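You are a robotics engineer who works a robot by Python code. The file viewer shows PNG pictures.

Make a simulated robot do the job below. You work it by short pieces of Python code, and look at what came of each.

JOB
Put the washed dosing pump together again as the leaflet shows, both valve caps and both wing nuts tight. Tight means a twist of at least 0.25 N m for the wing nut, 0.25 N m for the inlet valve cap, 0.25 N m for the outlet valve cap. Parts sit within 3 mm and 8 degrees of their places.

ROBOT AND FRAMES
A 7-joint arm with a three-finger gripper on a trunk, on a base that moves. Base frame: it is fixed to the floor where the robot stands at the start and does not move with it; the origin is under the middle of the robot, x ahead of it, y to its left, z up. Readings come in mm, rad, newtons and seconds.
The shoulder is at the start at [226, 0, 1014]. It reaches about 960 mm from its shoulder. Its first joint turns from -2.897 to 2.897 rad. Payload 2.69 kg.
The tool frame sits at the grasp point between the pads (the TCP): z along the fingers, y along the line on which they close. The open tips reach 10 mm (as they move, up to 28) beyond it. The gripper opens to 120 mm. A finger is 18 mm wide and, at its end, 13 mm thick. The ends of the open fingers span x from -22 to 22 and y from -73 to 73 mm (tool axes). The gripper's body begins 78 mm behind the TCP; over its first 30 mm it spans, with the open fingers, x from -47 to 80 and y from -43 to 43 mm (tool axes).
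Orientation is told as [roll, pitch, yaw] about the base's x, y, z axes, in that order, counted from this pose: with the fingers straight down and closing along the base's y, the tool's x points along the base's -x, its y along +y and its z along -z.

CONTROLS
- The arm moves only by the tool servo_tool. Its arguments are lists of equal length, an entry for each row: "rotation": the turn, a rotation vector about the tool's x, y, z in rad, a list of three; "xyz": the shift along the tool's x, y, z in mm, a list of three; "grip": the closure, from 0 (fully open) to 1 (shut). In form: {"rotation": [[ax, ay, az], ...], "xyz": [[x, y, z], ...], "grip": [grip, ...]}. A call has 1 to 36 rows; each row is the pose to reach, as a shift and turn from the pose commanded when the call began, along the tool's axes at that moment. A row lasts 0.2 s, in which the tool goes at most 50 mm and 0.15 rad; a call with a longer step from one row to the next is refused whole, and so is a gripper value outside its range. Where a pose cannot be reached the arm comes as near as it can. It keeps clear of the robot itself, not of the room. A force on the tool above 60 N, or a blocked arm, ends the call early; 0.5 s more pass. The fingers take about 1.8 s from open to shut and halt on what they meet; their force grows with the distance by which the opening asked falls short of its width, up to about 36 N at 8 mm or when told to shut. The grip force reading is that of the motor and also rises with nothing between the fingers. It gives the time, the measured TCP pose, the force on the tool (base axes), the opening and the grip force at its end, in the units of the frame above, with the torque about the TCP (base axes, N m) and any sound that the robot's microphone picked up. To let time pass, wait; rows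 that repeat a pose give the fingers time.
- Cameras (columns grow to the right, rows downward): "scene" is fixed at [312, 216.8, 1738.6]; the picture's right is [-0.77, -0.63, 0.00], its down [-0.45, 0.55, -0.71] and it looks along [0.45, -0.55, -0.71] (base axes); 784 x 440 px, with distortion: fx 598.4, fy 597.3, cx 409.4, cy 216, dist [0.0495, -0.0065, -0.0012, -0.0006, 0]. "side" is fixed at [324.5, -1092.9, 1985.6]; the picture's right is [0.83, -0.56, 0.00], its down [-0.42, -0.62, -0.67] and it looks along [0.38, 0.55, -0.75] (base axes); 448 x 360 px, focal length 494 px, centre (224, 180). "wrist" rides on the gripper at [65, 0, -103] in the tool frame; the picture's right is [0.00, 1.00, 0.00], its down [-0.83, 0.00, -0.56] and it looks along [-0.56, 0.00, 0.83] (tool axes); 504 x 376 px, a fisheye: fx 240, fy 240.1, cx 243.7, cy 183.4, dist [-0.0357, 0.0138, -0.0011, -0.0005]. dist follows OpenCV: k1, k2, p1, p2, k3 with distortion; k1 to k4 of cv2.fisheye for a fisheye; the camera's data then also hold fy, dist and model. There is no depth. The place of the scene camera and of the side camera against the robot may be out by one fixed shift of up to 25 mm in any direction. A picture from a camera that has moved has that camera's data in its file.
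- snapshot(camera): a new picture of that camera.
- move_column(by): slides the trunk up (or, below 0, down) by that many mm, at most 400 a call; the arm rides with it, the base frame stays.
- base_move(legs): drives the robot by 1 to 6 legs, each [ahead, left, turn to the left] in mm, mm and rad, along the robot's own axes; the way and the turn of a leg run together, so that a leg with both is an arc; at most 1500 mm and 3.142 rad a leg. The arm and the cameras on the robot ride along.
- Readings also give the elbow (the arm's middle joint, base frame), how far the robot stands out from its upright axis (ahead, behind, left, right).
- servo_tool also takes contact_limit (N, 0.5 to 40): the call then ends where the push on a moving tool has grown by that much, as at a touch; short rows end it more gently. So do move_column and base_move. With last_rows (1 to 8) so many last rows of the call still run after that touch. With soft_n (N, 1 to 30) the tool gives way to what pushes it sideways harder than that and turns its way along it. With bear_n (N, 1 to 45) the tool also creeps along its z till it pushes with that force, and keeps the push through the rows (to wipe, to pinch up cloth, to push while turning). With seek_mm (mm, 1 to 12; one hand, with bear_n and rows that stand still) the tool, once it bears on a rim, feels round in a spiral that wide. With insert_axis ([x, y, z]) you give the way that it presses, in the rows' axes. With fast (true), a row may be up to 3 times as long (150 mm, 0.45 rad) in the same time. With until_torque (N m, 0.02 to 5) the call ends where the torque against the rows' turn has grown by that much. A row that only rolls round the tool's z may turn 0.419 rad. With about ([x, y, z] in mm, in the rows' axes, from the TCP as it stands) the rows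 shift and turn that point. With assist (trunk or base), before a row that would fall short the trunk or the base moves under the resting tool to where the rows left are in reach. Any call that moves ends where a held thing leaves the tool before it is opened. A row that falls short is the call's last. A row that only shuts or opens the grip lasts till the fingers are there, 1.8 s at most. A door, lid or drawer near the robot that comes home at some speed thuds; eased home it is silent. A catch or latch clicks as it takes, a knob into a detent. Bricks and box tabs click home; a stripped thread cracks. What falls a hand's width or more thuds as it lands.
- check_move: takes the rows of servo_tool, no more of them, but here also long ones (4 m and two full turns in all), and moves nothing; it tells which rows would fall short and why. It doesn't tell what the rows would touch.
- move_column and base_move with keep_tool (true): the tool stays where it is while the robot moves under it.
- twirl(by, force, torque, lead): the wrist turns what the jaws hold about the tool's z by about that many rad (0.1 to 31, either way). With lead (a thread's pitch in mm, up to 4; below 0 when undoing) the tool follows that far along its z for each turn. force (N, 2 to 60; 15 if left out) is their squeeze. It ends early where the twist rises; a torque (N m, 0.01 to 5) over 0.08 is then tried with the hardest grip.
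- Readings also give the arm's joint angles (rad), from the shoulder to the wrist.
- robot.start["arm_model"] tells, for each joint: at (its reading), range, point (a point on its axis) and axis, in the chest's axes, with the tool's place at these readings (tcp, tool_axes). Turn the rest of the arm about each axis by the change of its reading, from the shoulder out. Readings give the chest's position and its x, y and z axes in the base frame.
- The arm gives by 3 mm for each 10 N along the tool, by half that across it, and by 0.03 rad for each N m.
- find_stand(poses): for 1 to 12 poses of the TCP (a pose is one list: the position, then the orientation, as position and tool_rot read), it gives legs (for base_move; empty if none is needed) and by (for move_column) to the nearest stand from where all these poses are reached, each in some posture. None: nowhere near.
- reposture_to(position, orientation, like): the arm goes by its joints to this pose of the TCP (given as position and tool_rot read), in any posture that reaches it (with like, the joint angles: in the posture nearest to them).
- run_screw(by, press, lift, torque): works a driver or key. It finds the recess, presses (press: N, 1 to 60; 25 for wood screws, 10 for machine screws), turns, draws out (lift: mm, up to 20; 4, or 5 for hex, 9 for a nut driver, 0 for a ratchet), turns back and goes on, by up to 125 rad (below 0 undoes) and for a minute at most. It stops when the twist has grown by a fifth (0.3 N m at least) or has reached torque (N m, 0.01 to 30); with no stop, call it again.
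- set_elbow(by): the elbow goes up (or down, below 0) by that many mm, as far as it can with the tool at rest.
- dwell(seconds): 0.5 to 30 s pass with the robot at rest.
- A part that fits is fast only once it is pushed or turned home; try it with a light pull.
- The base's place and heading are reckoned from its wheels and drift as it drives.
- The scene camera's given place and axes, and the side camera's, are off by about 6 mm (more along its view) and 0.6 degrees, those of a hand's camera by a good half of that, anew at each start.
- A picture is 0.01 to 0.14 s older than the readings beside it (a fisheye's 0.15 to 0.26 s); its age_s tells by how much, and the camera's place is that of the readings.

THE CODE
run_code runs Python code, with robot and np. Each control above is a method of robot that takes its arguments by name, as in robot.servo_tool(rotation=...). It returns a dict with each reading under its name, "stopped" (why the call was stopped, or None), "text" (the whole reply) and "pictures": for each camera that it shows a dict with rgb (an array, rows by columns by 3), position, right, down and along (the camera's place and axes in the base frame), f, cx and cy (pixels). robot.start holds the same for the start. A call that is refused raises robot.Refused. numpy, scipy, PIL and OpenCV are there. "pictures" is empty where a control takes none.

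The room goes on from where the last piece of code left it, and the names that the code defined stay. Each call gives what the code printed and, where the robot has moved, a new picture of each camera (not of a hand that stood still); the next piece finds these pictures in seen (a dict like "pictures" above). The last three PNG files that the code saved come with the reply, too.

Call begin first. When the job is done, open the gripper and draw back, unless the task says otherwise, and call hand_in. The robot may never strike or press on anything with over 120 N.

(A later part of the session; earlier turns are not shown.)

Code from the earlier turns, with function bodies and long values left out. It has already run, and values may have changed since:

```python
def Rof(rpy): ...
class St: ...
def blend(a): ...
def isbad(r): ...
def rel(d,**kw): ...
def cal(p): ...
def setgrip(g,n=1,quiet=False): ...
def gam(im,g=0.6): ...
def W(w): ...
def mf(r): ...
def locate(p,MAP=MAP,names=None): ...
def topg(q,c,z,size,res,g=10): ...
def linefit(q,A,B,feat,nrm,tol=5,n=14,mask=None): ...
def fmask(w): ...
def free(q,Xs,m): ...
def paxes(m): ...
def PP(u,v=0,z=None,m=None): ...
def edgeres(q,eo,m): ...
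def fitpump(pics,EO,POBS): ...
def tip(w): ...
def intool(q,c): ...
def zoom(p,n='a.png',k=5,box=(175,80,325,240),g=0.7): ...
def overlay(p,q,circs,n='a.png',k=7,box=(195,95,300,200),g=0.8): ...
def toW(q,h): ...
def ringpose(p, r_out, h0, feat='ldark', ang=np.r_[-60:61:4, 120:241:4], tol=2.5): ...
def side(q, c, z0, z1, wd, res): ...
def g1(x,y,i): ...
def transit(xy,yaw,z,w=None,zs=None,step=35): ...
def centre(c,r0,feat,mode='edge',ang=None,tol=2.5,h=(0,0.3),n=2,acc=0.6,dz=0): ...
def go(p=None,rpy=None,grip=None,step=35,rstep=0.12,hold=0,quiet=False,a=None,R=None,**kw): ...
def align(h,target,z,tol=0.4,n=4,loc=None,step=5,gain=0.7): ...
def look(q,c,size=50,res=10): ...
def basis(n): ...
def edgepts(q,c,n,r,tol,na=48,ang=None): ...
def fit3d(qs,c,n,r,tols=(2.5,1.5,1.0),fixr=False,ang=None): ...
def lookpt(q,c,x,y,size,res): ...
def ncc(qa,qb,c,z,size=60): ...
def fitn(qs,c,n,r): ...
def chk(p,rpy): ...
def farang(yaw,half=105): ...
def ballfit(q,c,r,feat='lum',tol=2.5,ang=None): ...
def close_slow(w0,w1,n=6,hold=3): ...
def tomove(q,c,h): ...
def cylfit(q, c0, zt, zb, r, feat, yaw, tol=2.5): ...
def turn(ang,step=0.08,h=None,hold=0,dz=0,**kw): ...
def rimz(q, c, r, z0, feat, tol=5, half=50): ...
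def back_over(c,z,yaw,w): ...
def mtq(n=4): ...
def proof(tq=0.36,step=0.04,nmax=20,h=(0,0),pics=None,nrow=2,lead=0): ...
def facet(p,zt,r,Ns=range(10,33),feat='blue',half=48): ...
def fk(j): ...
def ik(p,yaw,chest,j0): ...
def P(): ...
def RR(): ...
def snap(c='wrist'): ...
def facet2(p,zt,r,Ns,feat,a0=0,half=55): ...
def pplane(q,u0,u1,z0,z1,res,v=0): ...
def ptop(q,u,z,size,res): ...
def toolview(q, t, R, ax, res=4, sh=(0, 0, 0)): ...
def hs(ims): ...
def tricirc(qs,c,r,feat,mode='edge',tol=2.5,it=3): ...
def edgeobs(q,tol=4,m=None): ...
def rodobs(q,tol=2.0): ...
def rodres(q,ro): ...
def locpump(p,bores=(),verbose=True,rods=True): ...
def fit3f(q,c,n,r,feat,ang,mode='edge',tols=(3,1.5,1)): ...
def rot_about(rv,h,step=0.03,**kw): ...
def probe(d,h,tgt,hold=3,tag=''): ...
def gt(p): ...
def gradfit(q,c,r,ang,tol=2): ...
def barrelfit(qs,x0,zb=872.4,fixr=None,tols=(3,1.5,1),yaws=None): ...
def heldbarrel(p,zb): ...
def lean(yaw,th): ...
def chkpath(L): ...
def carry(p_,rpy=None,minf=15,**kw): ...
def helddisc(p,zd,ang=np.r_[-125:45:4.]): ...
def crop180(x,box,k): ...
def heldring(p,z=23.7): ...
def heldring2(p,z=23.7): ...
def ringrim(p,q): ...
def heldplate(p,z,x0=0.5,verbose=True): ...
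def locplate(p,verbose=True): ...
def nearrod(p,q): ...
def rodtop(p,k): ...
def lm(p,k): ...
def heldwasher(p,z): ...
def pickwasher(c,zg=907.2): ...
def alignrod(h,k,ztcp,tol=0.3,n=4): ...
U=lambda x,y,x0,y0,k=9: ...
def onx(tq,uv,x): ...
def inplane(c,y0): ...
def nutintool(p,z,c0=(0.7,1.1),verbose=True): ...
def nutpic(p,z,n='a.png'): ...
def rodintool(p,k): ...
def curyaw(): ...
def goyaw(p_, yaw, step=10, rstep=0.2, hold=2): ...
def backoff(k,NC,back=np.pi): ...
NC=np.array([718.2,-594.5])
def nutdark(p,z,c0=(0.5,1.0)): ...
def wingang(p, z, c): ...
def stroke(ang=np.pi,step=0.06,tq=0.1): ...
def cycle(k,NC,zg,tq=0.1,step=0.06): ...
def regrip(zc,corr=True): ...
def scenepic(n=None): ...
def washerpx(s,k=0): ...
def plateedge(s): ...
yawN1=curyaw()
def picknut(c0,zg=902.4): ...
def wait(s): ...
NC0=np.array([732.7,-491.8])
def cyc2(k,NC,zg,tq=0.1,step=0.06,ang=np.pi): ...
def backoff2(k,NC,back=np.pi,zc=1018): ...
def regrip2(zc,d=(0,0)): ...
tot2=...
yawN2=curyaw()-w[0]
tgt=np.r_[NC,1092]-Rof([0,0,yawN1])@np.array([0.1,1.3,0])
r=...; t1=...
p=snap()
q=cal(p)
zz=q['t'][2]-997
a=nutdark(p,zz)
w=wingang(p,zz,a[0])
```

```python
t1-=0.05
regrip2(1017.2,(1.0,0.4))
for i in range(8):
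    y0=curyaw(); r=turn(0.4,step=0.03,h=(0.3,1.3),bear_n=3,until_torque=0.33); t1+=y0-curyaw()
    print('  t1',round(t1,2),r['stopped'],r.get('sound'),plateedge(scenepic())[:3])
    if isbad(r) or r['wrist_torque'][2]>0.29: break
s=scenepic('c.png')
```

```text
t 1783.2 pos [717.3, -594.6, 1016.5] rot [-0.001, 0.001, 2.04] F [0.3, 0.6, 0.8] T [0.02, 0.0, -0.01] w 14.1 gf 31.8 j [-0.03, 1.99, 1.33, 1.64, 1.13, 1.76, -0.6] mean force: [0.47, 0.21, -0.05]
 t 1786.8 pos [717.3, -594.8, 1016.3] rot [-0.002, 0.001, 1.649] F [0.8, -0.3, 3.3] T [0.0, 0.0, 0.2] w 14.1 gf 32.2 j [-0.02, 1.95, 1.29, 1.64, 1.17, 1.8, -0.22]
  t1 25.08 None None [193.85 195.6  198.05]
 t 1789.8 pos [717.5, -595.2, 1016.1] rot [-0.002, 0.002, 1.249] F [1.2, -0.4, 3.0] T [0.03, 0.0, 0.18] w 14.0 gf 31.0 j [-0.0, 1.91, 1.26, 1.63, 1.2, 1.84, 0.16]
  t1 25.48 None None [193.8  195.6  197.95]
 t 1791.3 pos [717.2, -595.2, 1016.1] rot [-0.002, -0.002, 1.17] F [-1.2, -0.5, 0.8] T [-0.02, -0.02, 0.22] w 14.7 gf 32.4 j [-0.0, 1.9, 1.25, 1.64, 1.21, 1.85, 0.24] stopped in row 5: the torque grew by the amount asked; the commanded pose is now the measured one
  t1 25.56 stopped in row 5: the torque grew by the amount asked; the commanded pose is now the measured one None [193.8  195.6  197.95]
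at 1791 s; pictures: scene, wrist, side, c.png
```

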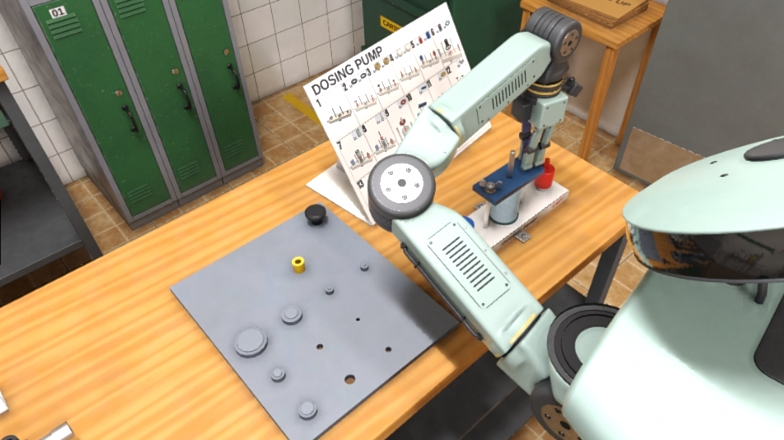

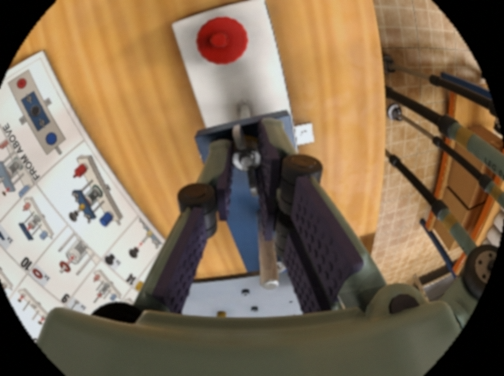

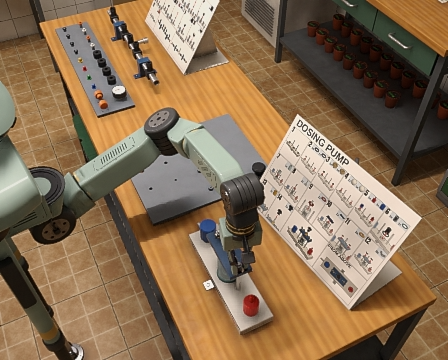

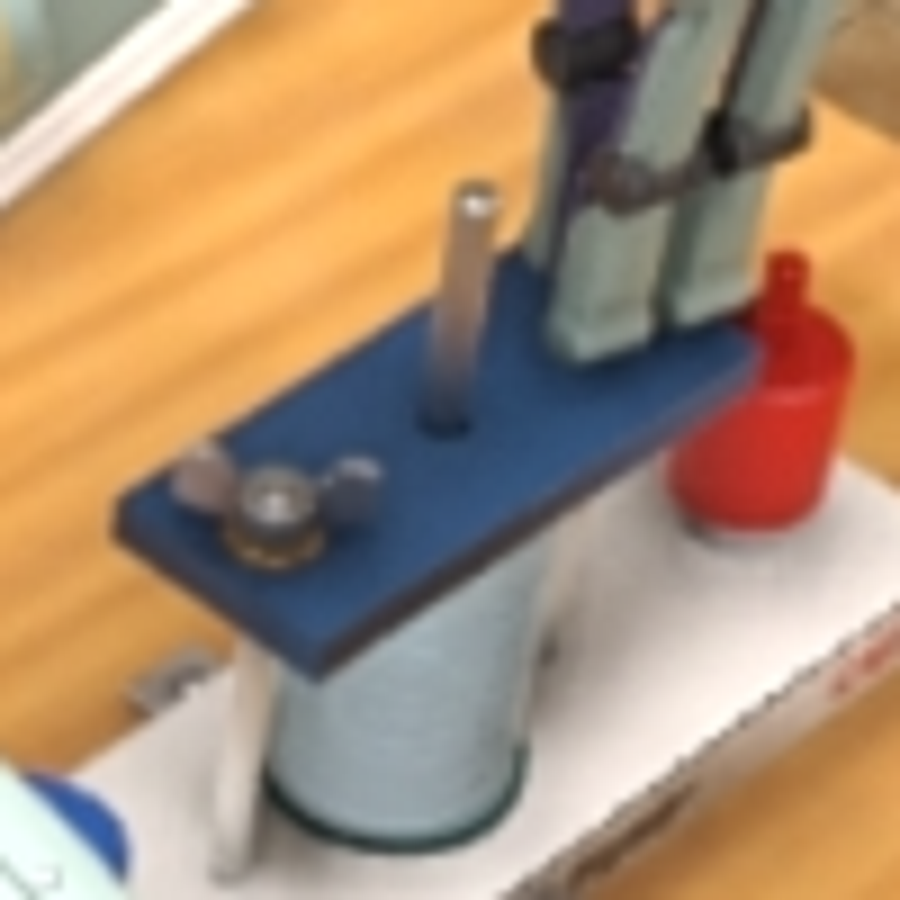

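```python
def heldwing(name=None):
    p=snap(); q=cal(p); zz=q['t'][2]-997
    if name: nutpic(p,zz,name)
    return p
p=heldwing('a.png')
for i in range(4):
    y0=curyaw(); r=turn(0.04,step=0.02,h=(0.3,1.3),hold=2,until_torque=0.3); t1+=y0-curyaw()
    print('  t1',round(t1,3),'Tz',r['wrist_torque'][2],r['stopped'],r.get('sound'))
    if isbad(r) or r['wrist_torque'][2]>0.4: break
p=heldwing('b.png')
```

```text
 t 1792.2 pos [717.1, -595.2, 1016.1] rot [-0.007, -0.003, 1.167] F [0.4, -0.4, -0.4] T [-0.04, -0.08, 0.27] w 14.7 gf 32.4 j [-0.0, 1.9, 1.25, 1.64, 1.21, 1.85, 0.24] stopped in row 3: the torque grew by the amount asked; the commanded pose is now the measured one
  t1 25.558 Tz 0.27 stopped in row 3: the torque grew by the amount asked; the commanded pose is now the measured one None
at 1792 s; pictures: scene, wrist, side, a.png, b.png
```

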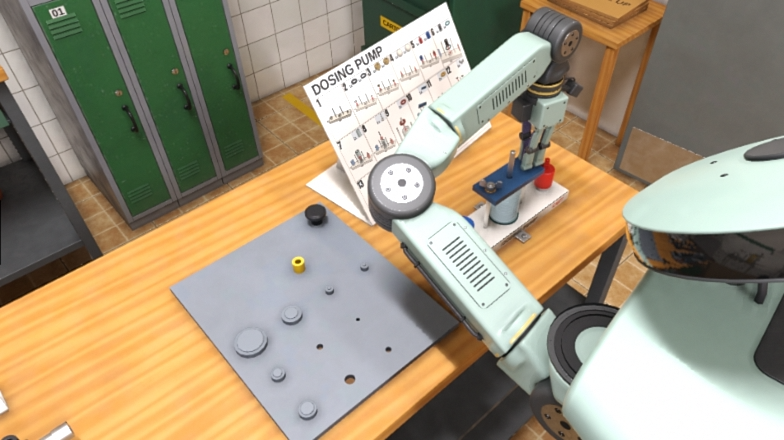

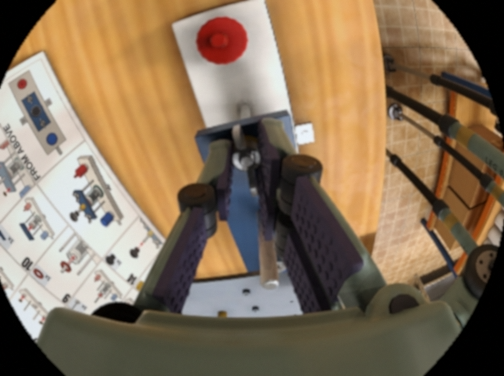

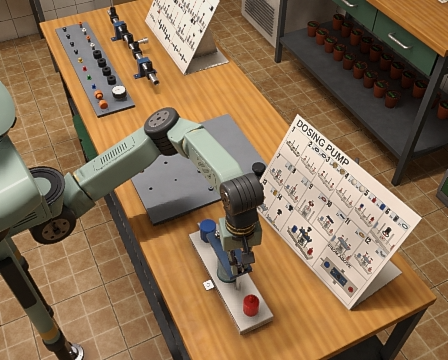

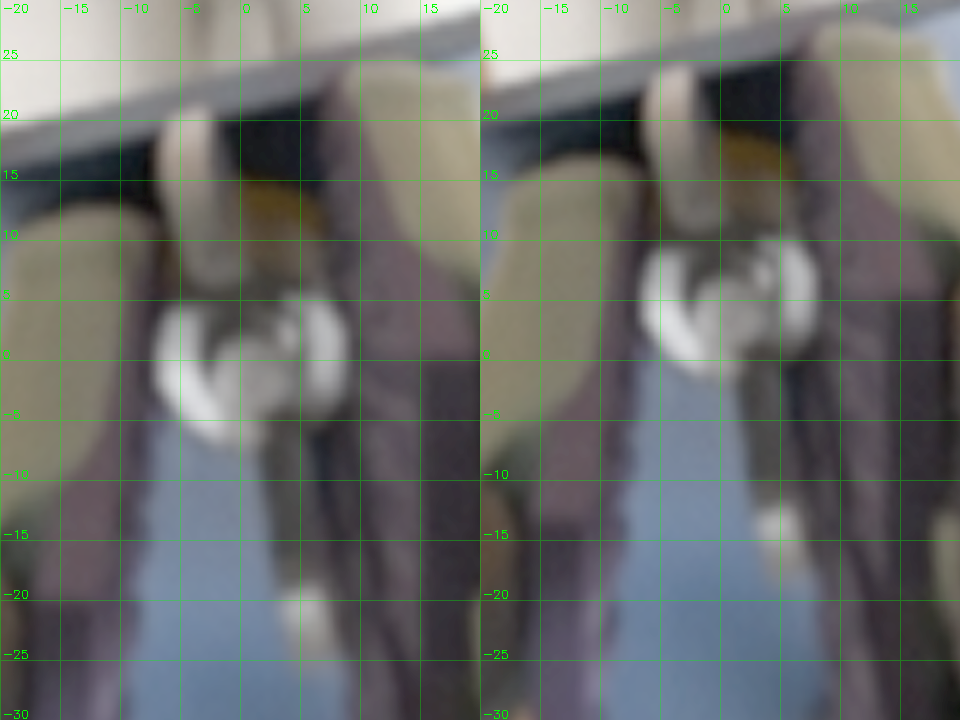

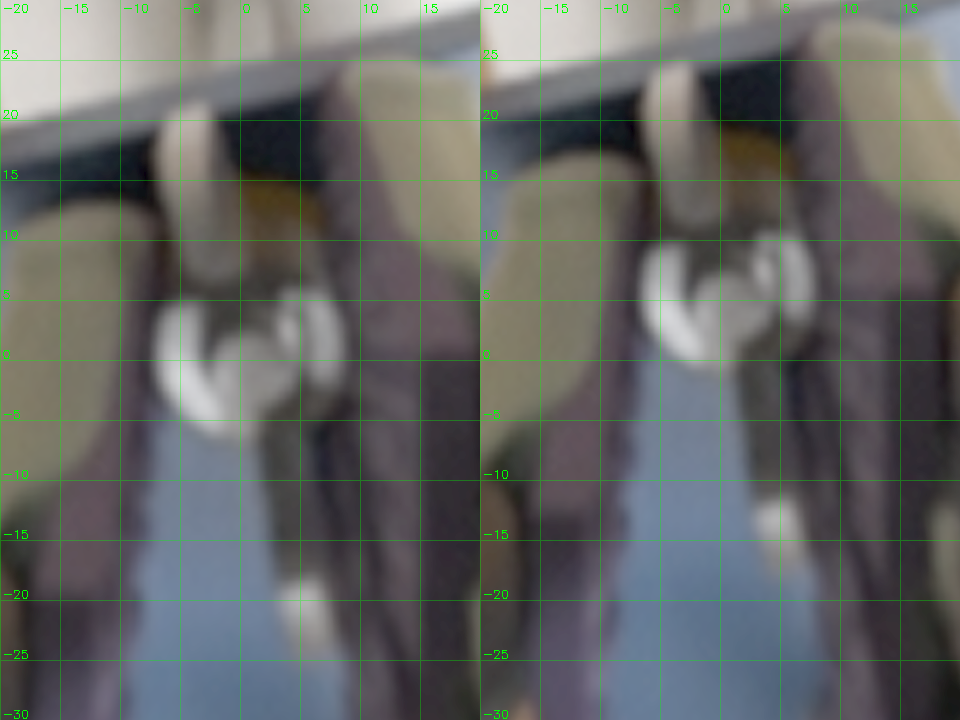

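```python
for i in range(5):
    y0=curyaw(); r=turn(0.008,step=0.008,h=(0.3,1.3),hold=3); t1+=y0-curyaw()
    T,F=mtq(2)
    print('  t1',round(t1,3),'Tz',r['wrist_torque'][2],T.round(2),r['stopped'],r.get('sound'))
    if isbad(r) or max(T[2],r['wrist_torque'][2])>0.40: break
p=heldwing('b.png')
```

```text
t 1793.0 pos [717.1, -595.2, 1016.1] rot [-0.004, -0.003, 1.166] F [-0.2, -0.7, -0.4] T [-0.04, -0.06, 0.3] w 14.7 gf 32.0 j [-0.0, 1.9, 1.25, 1.64, 1.21, 1.85, 0.24] mean force: [-0.02, 0.45, 0.06]
  t1 25.559 Tz 0.3 [-0.02 -0.03  0.28] None None
 t 1794.9 pos [717.1, -595.2, 1016.1] rot [-0.005, -0.004, 1.166] F [-0.1, 0.9, 0.1] T [-0.02, 0.0, 0.51] w 14.7 gf 32.0 j [-0.0, 1.9, 1.25, 1.64, 1.21, 1.85, 0.24] mean force: [-0.42, -0.01, -0.36]
  t1 25.559 Tz 0.51 [ 0.02 -0.02  0.47] None None
at 1796 s; pictures: scene, wrist, side, b.png
```

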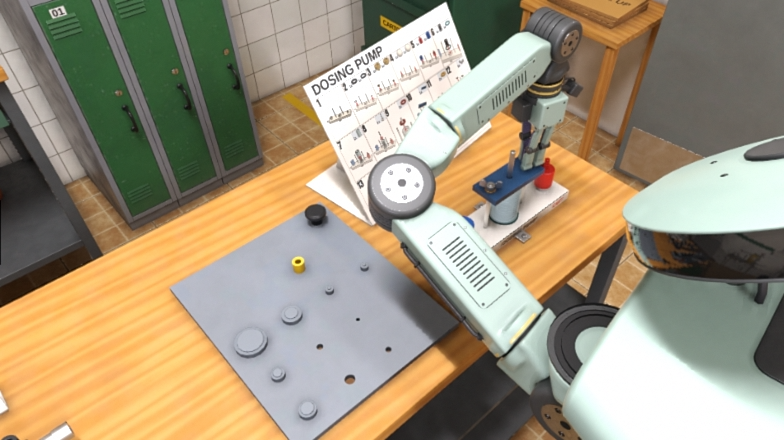

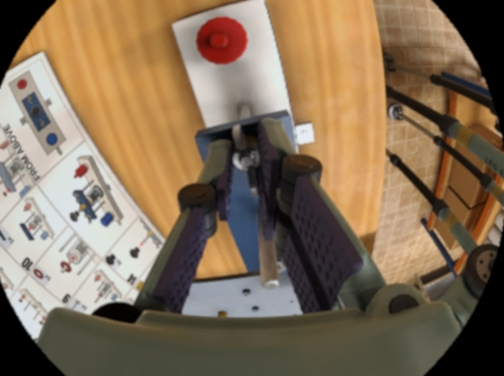

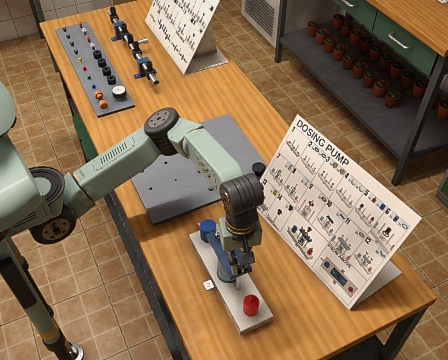

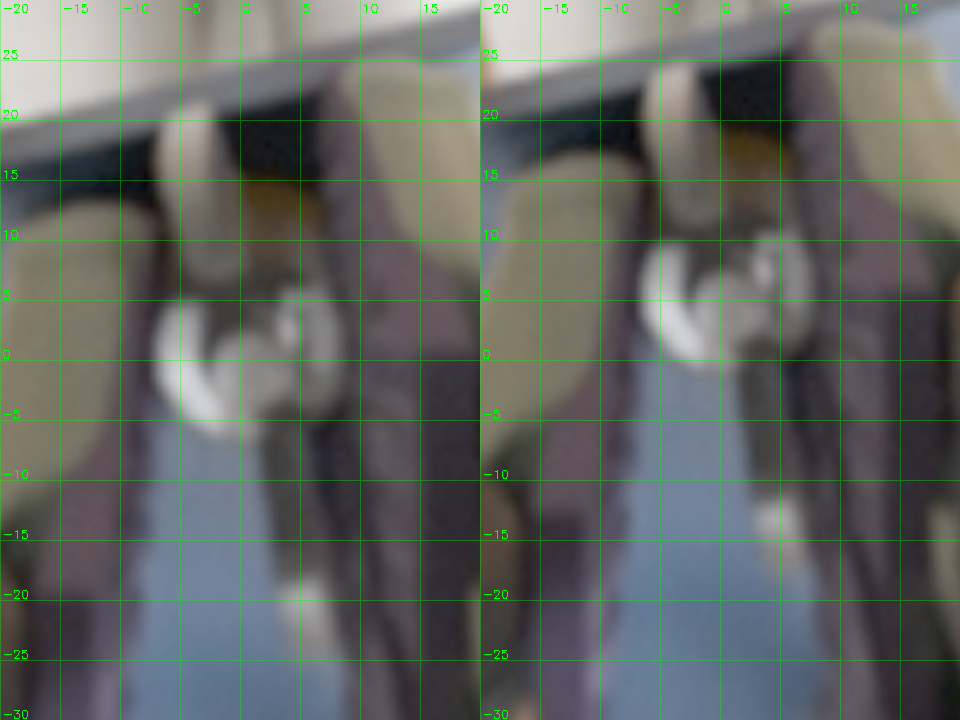

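```python
r=turn(-0.014,step=0.014,h=(0.3,1.3),hold=2)
setgrip(W(27),n=4,quiet=True); blend(1)
r=rel([0,0,1042-P()[2]],step=6,a=0,hold=2,quiet=True); assert not isbad(r); blend(1)
p=snap(); q=cal(p); zz=q['t'][2]-997; a=nutdark(p,zz); w=wingang(p,zz,a[0]); print(a,w)
nutpic(p,zz,'b.png'); yawN1=curyaw()-w[0]; print('yawN1',yawN1)
r=rel([0,0,1092-P()[2]],step=12,hold=1); assert not isbad(r)
y2=yawN2+np.pi if yawN2<0.2 else yawN2
tgt=np.r_[NC0,1092]-Rof([0,0,y2])@np.array([0.1,1.3,0])
goyaw(tgt,y2,step=20,hold=3); blend(1)
r=go(tgt+[0,0,-50],[0,0,y2],step=8,hold=3,contact_limit=5); assert not isbad(r)
p=snap(); q=cal(p); zz=q['t'][2]-997; a=nutdark(p,zz); w=wingang(p,zz,a[0]); print(a,w)
nutpic(p,zz,'a.png'); print(plateedge(scenepic('c.png')))
```

```text
t 1796.7 pos [717.1, -595.2, 1016.1] rot [-0.008, -0.003, 1.165] F [-0.7, 0.1, 0.2] T [-0.03, -0.06, 0.37] w 14.7 gf 31.9 j [-0.0, 1.9, 1.25, 1.64, 1.21, 1.85, 0.24] mean force: [-0.84, 0.51, -0.31]
(array([-0.15,  1.65, 44.55]), np.float64(3.253051641286816), 0.19516188127950174) (np.float64(-0.2599999999999998), np.float64(165.9634034117396))
yawN1 1.4179999999999995
 t 1800.8 pos [717.7, -595.1, 1092.8] rot [-0.007, -0.004, 1.158] F [0.3, 0.1, 0.1] T [-0.02, -0.01, 0.01] w 27.4 gf 0.2 j [0.04, 2.01, 1.19, 1.47, 1.14, 1.96, 0.3]
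 t 1805.5 pos [733.5, -490.7, 1040.9] rot [-0.002, -0.001, 0.483] F [0.1, 1.1, -0.4] T [0.01, 0.0, -0.01] w 27.4 gf 0.0 j [-0.3, 1.93, 1.14, 1.81, 1.1, 1.87, 1.0] mean force: [0.2, 0.18, -0.16]
(array([-0.37,  0.09, 43.54]), np.float64(3.757265066336418), 0.09780216384429363) (np.float64(4.440892098500626e-16), np.float64(63.121592947609656))
[193.85 195.65 198.1  183.15 186.65 176.4 ]
at 1806 s; pictures: scene, wrist, side, b.png, a.png, c.png
```

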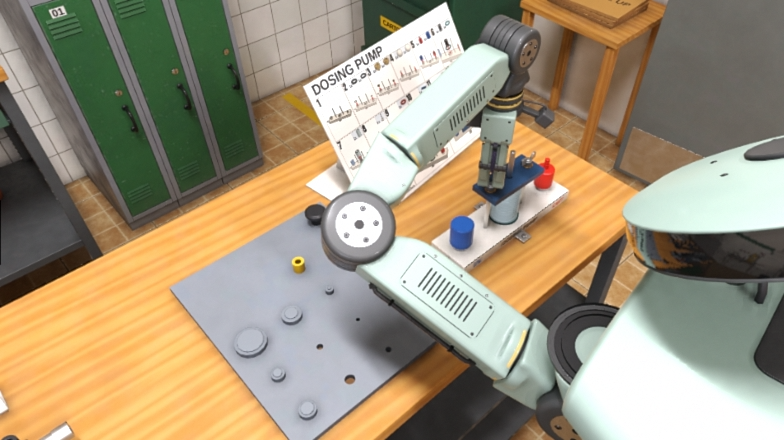

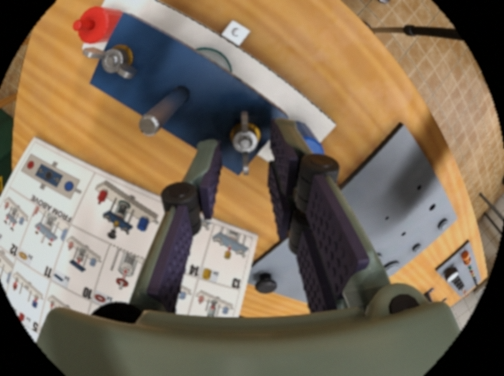

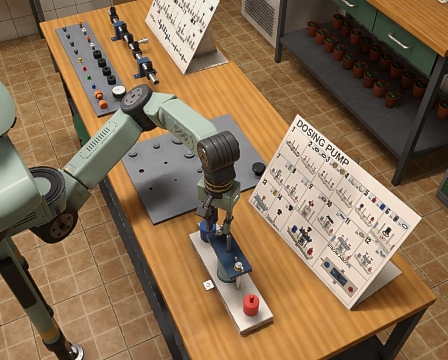

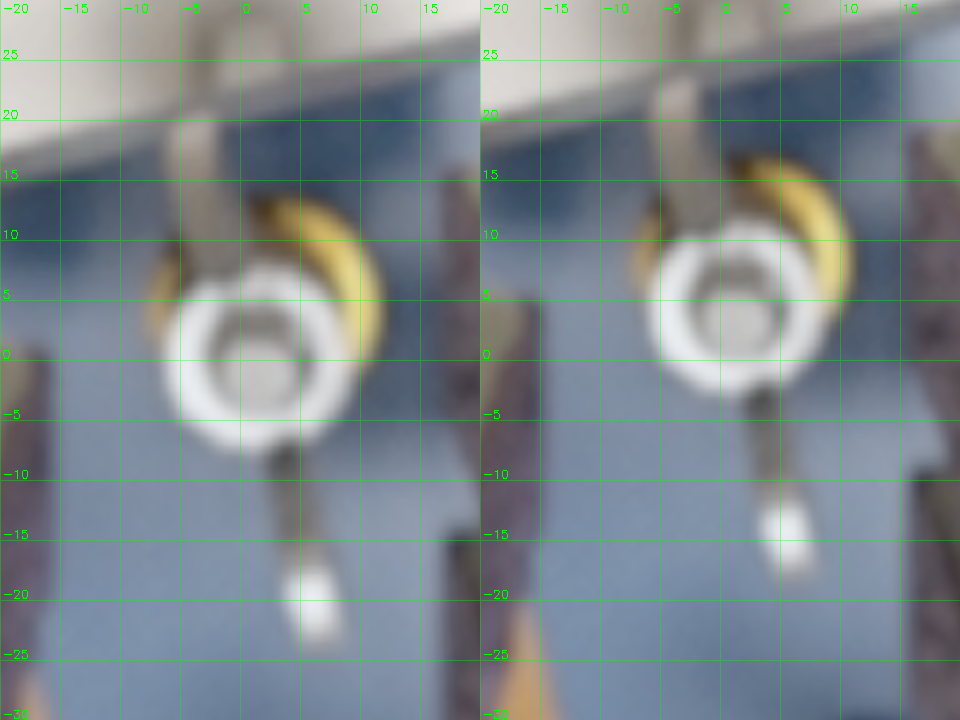

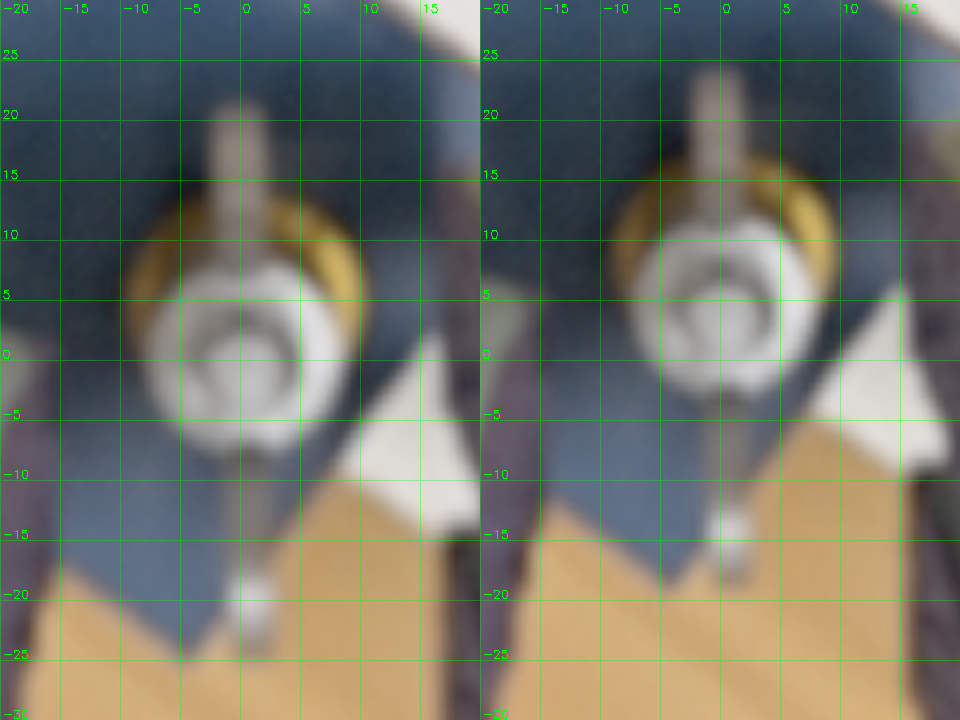

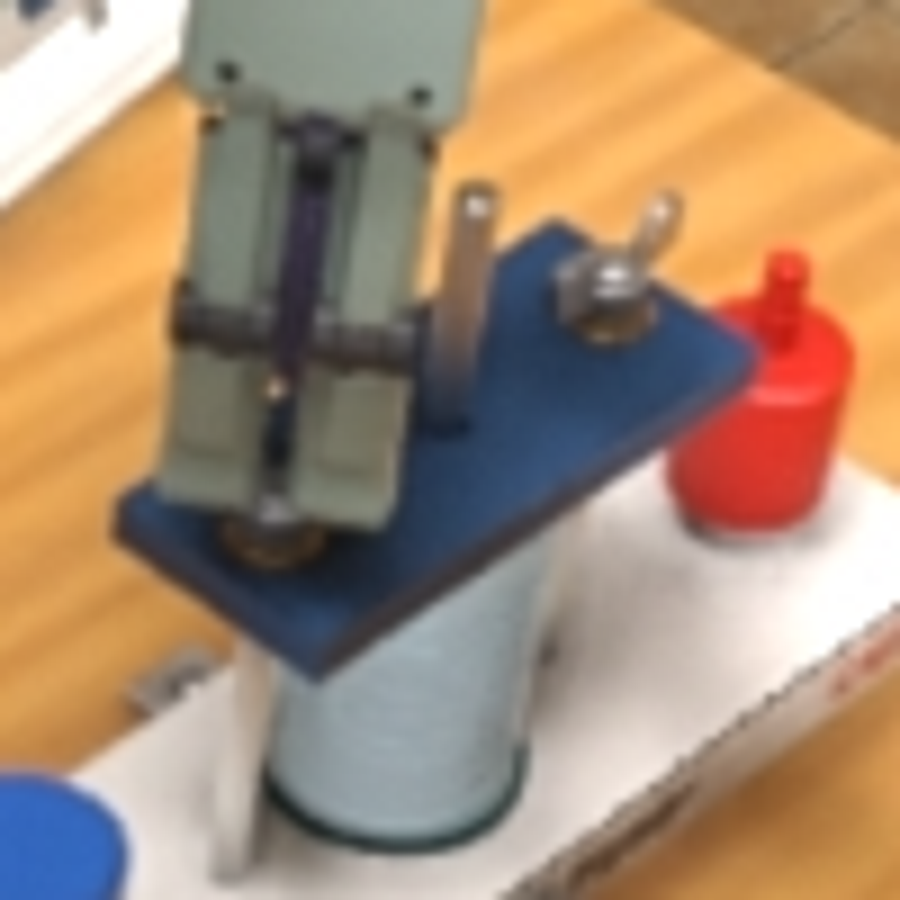

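```python
regrip2(1017.2,(-0.3,-1.0))
for i in range(8):
    y0=curyaw(); r=turn(0.2,step=0.012,h=(0.3,1.3),bear_n=3,until_torque=0.28); tot2+=y0-curyaw()
    print('  tot2',round(tot2,2),r['stopped'],r.get('sound'),plateedge(scenepic())[:3])
    if isbad(r) or r['wrist_torque'][2]>0.33: break
p=heldwing('b.png')
```

```text
t 1809.5 pos [732.4, -491.1, 1017.5] rot [-0.002, 0.0, 0.482] F [-1.8, 3.1, 1.1] T [0.01, 0.08, -0.02] w 14.5 gf 35.6 j [-0.31, 1.9, 1.17, 1.85, 1.13, 1.84, 1.0] mean force: [-1.48, 1.76, 0.14]
 t 1815.2 pos [732.3, -491.3, 1017.3] rot [0.003, -0.003, 0.285] F [-2.2, 1.7, 3.5] T [-0.02, 0.06, 0.04] w 14.5 gf 35.7 j [-0.29, 1.87, 1.16, 1.85, 1.15, 1.87, 1.18]
  tot2 26.35 None None [193.95 195.75 198.15]
 t 1820.5 pos [733.8, -491.8, 1016.8] rot [-0.003, -0.005, 0.095] F [-3.4, 2.5, 4.2] T [0.05, 0.04, 0.2] w 14.1 gf 35.9 j [-0.28, 1.85, 1.14, 1.85, 1.17, 1.89, 1.36]
  tot2 26.54 None None [193.9  195.65 198.05]
 t 1824.2 pos [733.7, -491.8, 1016.7] rot [-0.003, -0.006, -0.107] F [-2.9, 2.3, 4.7] T [0.02, 0.02, 0.23] w 14.1 gf 36.3 j [-0.27, 1.82, 1.12, 1.85, 1.19, 1.91, 1.54]
  tot2 26.74 None None [193.8  195.55 198.1 ]
 t 1827.8 pos [733.6, -491.8, 1016.7] rot [-0.002, -0.005, -0.307] F [-3.4, 2.3, 5.7] T [-0.01, 0.05, 0.29] w 14.1 gf 35.7 j [-0.26, 1.8, 1.1, 1.85, 1.2, 1.94, 1.73]
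  tot2 26.94 None None [193.7  195.55 198.35]
 t 1831.4 pos [733.4, -491.9, 1016.7] rot [-0.001, -0.003, -0.506] F [-2.5, 2.6, 1.0] T [0.01, 0.04, 0.33] w 14.1 gf 35.7 j [-0.25, 1.77, 1.09, 1.85, 1.22, 1.96, 1.92]
  tot2 27.14 None None [193.8  195.65 198.35]
 t 1835.2 pos [733.3, -491.9, 1016.7] rot [0.002, -0.001, -0.708] F [-4.1, 2.1, 2.6] T [0.01, 0.04, 0.24] w 14.3 gf 35.5 j [-0.23, 1.75, 1.07, 1.85, 1.23, 1.99, 2.12]
  tot2 27.34 None None [193.8  195.9  198.45]
 t 1839.0 pos [732.4, -492.1, 1018.0] rot [0.0, -0.003, -0.909] F [-0.5, -0.4, 2.3] T [0.03, 0.0, 0.3] w 14.3 gf 36.2 j [-0.22, 1.73, 1.05, 1.85, 1.25, 2.01, 2.31]
  tot2 27.54 None None [193.85 196.1  198.4 ]
 t 1842.6 pos [732.3, -492.0, 1018.0] rot [-0.002, 0.001, -1.102] F [1.4, -0.7, 4.5] T [0.01, 0.02, 0.32] w 14.3 gf 35.6 j [-0.21, 1.71, 1.04, 1.85, 1.26, 2.03, 2.49]
  tot2 27.74 None None [194.15 196.05 198.45]
at 1843 s; pictures: scene, wrist, side, b.png
```

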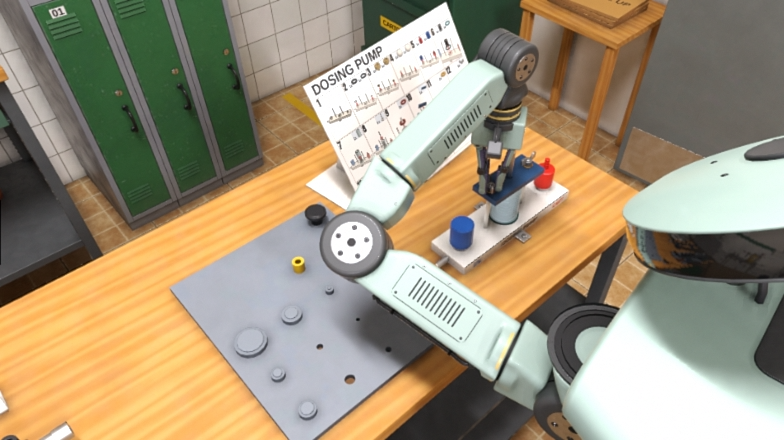

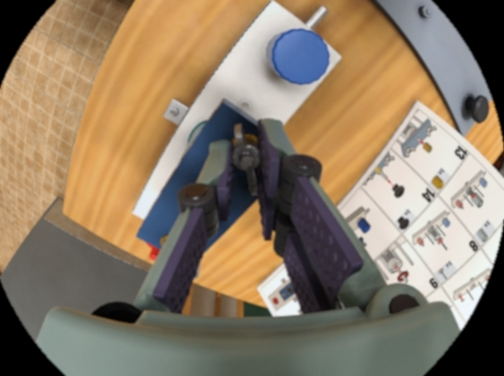

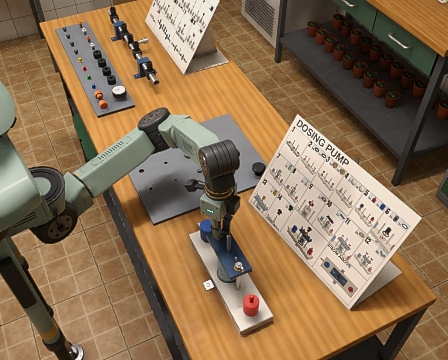

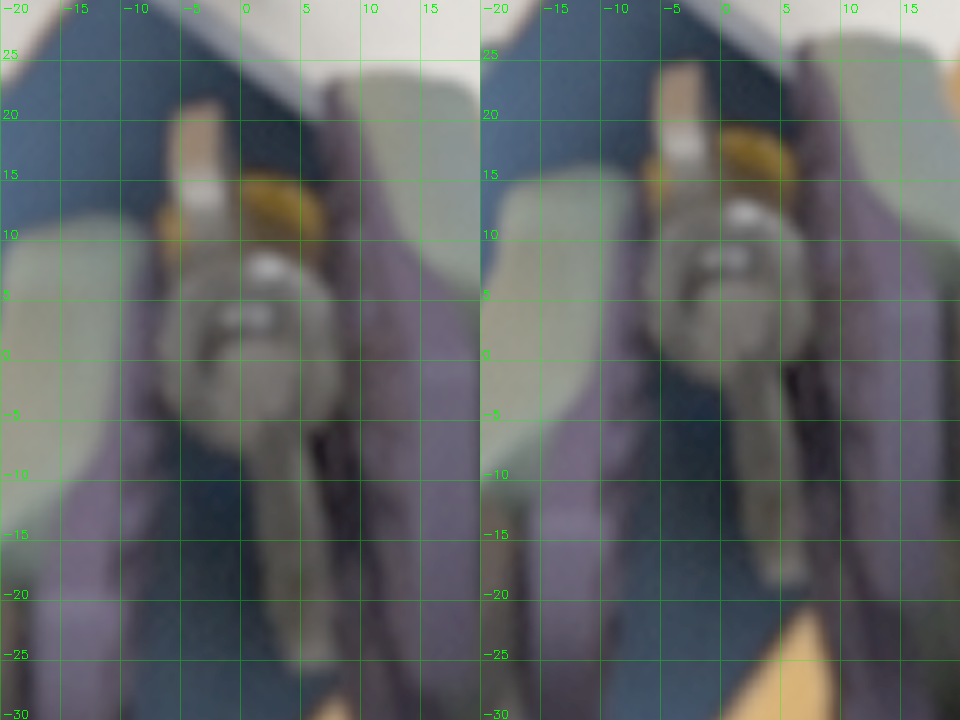

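```python
r=turn(-0.02,step=0.02,h=(0.3,1.3),hold=2)
backoff2(0,NC0,np.pi+0.2)
p=snap(); q=cal(p); zz=q['t'][2]-996.5; a=nutdark(p,zz); w=wingang(p,zz,a[0]); print(a,w)
nutpic(p,zz,'a.png'); print(plateedge(scenepic('c.png')))
```

```text
t 1843.3 pos [732.3, -492.1, 1018.0] rot [-0.004, 0.002, -1.1] F [-1.4, 2.3, 3.1] T [-0.02, 0.1, 0.03] w 14.2 gf 37.0 j [-0.24, 1.75, 1.07, 1.85, 1.23, 1.98, 2.51] mean force: [-0.72, 1.58, 2.31]
 t 1852.6 pos [733.0, -490.3, 1042.7] rot [0.0, -0.001, 2.247] F [-0.4, 0.1, 0.0] T [-0.01, 0.0, 0.04] w 25.1 gf 0.0 j [-0.35, 2.04, 1.22, 1.81, 1.02, 1.77, -0.7] mean force: [-0.31, 0.03, -0.17]
(array([-0.31,  1.59, 46.13]), np.float64(3.793403483083897), 0.09353497725964965) (np.float64(-0.03999999999999959), np.float64(123.10945781412869))
[193.85 195.6  198.4  182.25 178.4  173.55]
at 1853 s; pictures: scene, wrist, side, a.png, c.png
```

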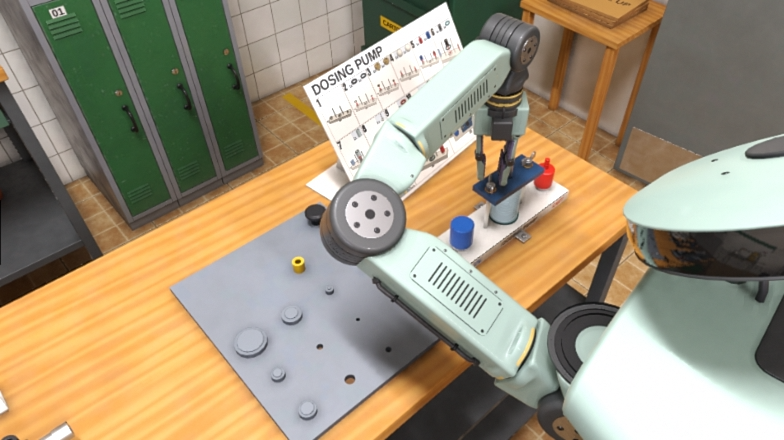

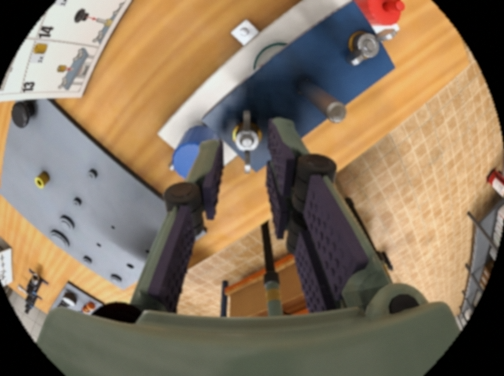

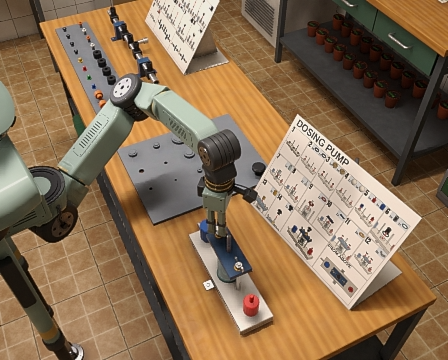

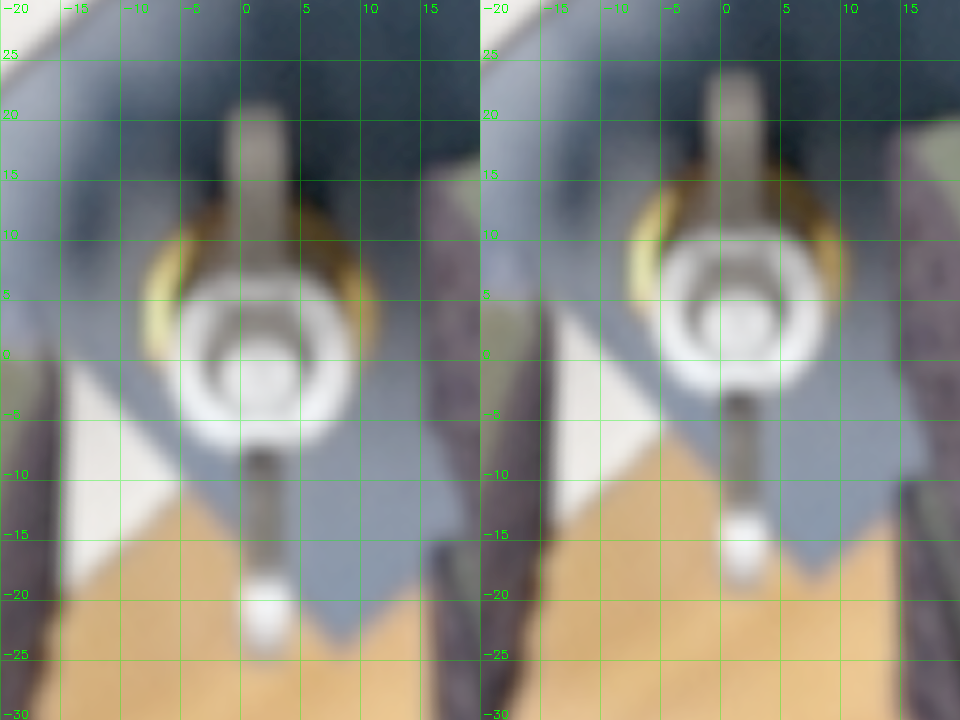

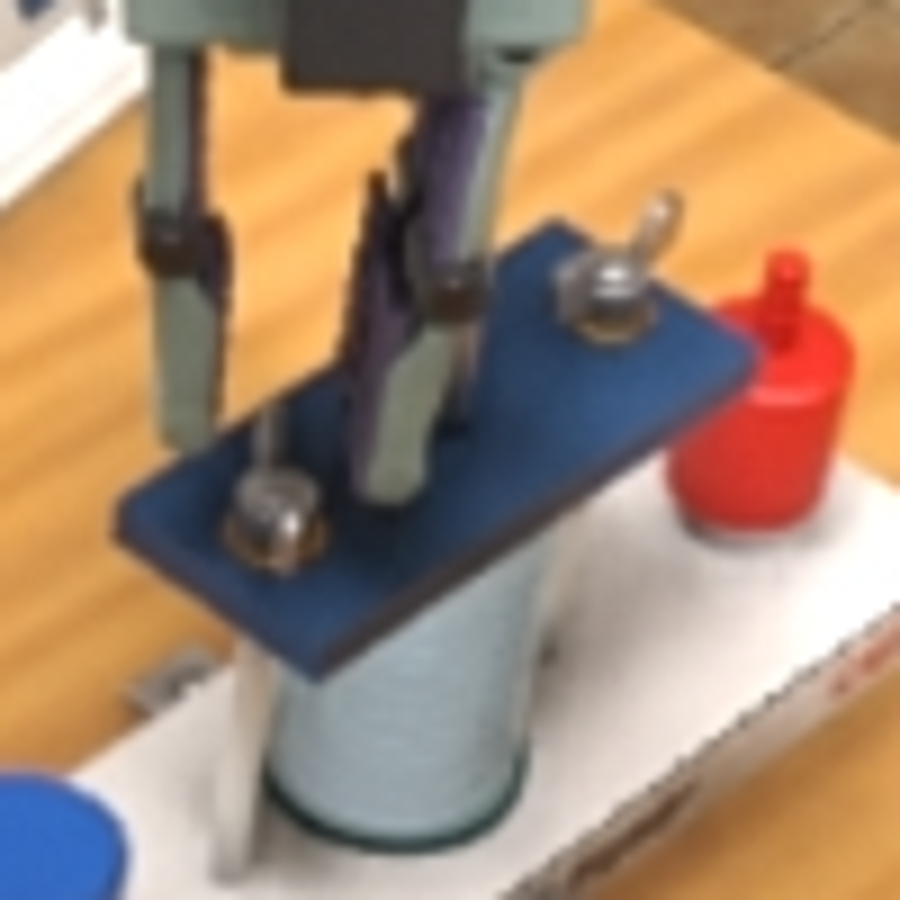

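```python
tot2=26.05+1.37
regrip2(1016.9,(-0.3,0.3))
for i in range(12):
    y0=curyaw(); r=turn(0.2,step=0.012,h=(0.3,1.3),bear_n=3,until_torque=0.42 if i<2 else 0.25); tot2+=y0-curyaw()
    print('  tot2',round(tot2,2),r['stopped'],r.get('sound'),plateedge(scenepic())[:3])
    if isbad(r) or r['wrist_torque'][2]>0.43: break
p=heldwing('b.png')
```

```text
t 1856.8 pos [730.8, -490.1, 1015.7] rot [0.002, -0.001, 2.245] F [0.2, -0.3, -0.4] T [0.0, 0.02, 0.0] w 15.1 gf 33.6 j [-0.36, 2.01, 1.25, 1.86, 1.05, 1.72, -0.71] mean force: [-0.19, -0.26, -0.02]
 t 1860.5 pos [732.5, -490.9, 1016.2] rot [-0.001, -0.003, 2.051] F [0.8, -0.4, 2.8] T [-0.06, -0.07, 0.14] w 14.0 gf 32.1 j [-0.35, 1.98, 1.23, 1.86, 1.07, 1.75, -0.53]
  tot2 27.61 None None [193.95 195.65 198.1 ]
 t 1865.7 pos [732.4, -491.0, 1016.2] rot [-0.003, 0.002, 1.861] F [0.3, -0.4, 1.9] T [0.03, 0.0, 0.33] w 14.5 gf 32.0 j [-0.34, 1.95, 1.21, 1.86, 1.1, 1.78, -0.36]
  tot2 27.8 None None [193.75 195.6  198.2 ]
 t 1869.3 pos [732.5, -491.1, 1016.2] rot [-0.003, 0.0, 1.66] F [0.1, 0.0, 2.3] T [-0.05, -0.04, 0.42] w 14.5 gf 32.6 j [-0.32, 1.92, 1.2, 1.86, 1.12, 1.8, -0.17]
  tot2 28.01 None None [193.8  195.65 198.2 ]
 t 1873.0 pos [732.5, -491.3, 1016.1] rot [-0.006, -0.002, 1.461] F [0.7, -0.6, 3.0] T [-0.02, 0.0, 0.49] w 14.5 gf 32.2 j [-0.31, 1.9, 1.18, 1.86, 1.14, 1.83, 0.01]
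  tot2 28.2 None None [193.9  195.65 198.25]
at 1873 s; pictures: scene, wrist, side, b.png
```

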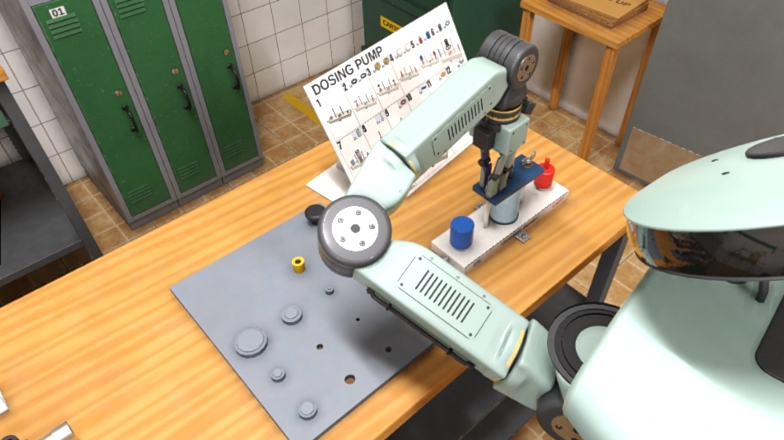

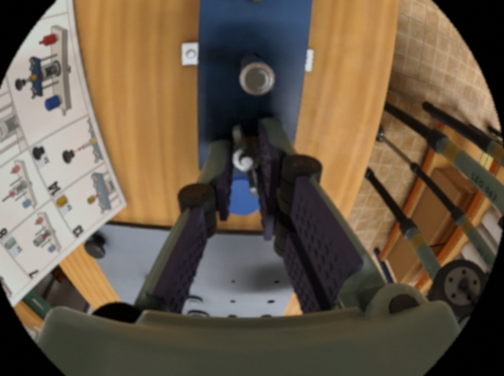

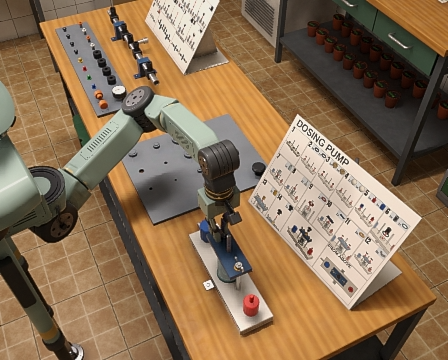

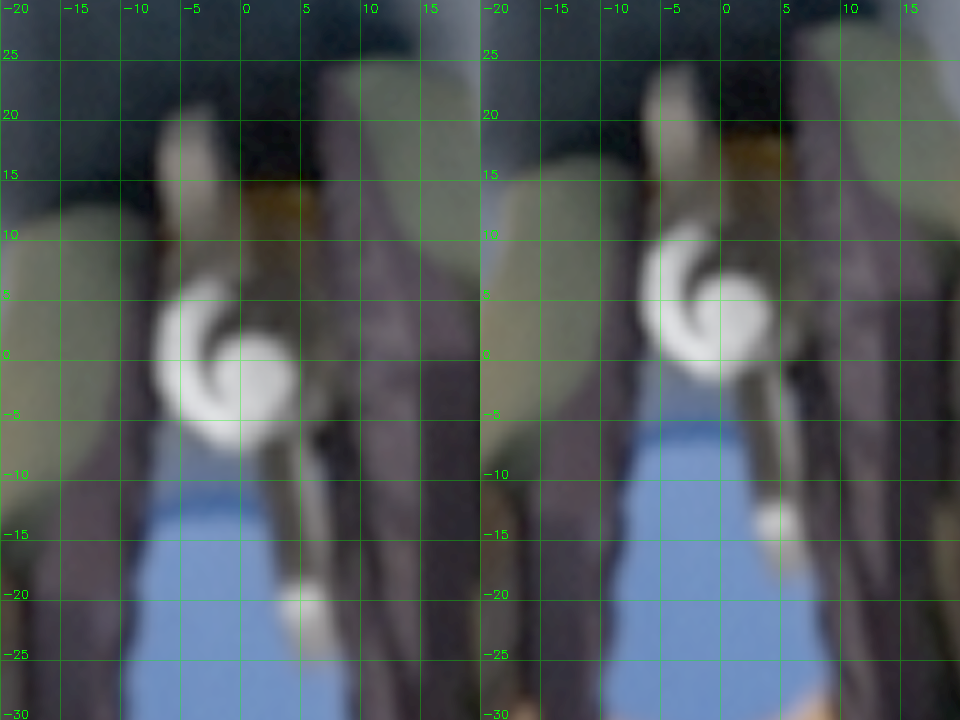

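```python
T,F=mtq(2); print('static',T.round(2))
r=turn(-0.02,step=0.02,h=(0.3,1.3),hold=2)
setgrip(W(27),n=4,quiet=True); blend(1)
r=rel([0,0,1042-P()[2]],step=6,a=0,hold=2,quiet=True); assert not isbad(r); blend(1)
p=snap(); q=cal(p); zz=q['t'][2]-996.5; a=nutdark(p,zz); w=wingang(p,zz,a[0]); print(a,w)
nutpic(p,zz,'b.png'); yawN2=curyaw()-w[0]; print('yawN2',yawN2)
r=rel([0,0,1092-P()[2]],step=12,hold=1); assert not isbad(r)
y2=yawN1
tgt=np.r_[NC,1092]-Rof([0,0,y2])@np.array([0.1,1.3,0])
goyaw(tgt,y2,step=20,hold=3); blend(1)
r=go(tgt+[0,0,-50],[0,0,y2],step=8,hold=3,contact_limit=5); assert not isbad(r)
p=snap(); q=cal(p); zz=q['t'][2]-996.5; a=nutdark(p,zz); w=wingang(p,zz,a[0]); print(a,w)
nutpic(p,zz,'a.png'); print(plateedge(scenepic('c.png')))
```

```text
static [-0.02 -0.02  0.18]
 t 1874.7 pos [732.5, -491.2, 1016.1] rot [-0.007, -0.002, 1.461] F [1.6, -0.9, 4.0] T [0.01, -0.07, 0.06] w 14.4 gf 32.6 j [-0.31, 1.9, 1.18, 1.86, 1.14, 1.83, 0.01] mean force: [1.31, -0.3, 2.87]
(array([-1.55,  1.17, 45.27]), np.float64(5.586730427758793), 0.2633540445184859) (np.float64(-0.30999999999999983), np.float64(76.47643087128866))
yawN2 1.7710000000000001
 t 1879.0 pos [732.3, -492.1, 1093.5] rot [0.0, -0.002, 1.461] F [0.1, -0.3, -0.9] T [0.01, 0.0, 0.04] w 27.2 gf 0.0 j [-0.28, 2.0, 1.09, 1.7, 1.04, 1.94, 0.05]
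 t 1883.7 pos [717.8, -593.1, 1042.7] rot [0.005, 0.005, 1.416] F [-0.3, 0.2, -0.2] T [-0.02, -0.01, 0.01] w 27.2 gf 0.0 j [-0.01, 1.98, 1.28, 1.59, 1.13, 1.83, 0.03] mean force: [0.06, 0.38, 0.11]
(array([-0.54, -0.23, 45.83]), np.float64(3.915774390248933), 0.10019779177874932) (np.float64(-0.019999999999999574), np.float64(139.67319634479455))
[194.   195.8  198.3  181.35 177.6  173.65]
at 1884 s; pictures: scene, wrist, side, b.png, a.png, c.png
```

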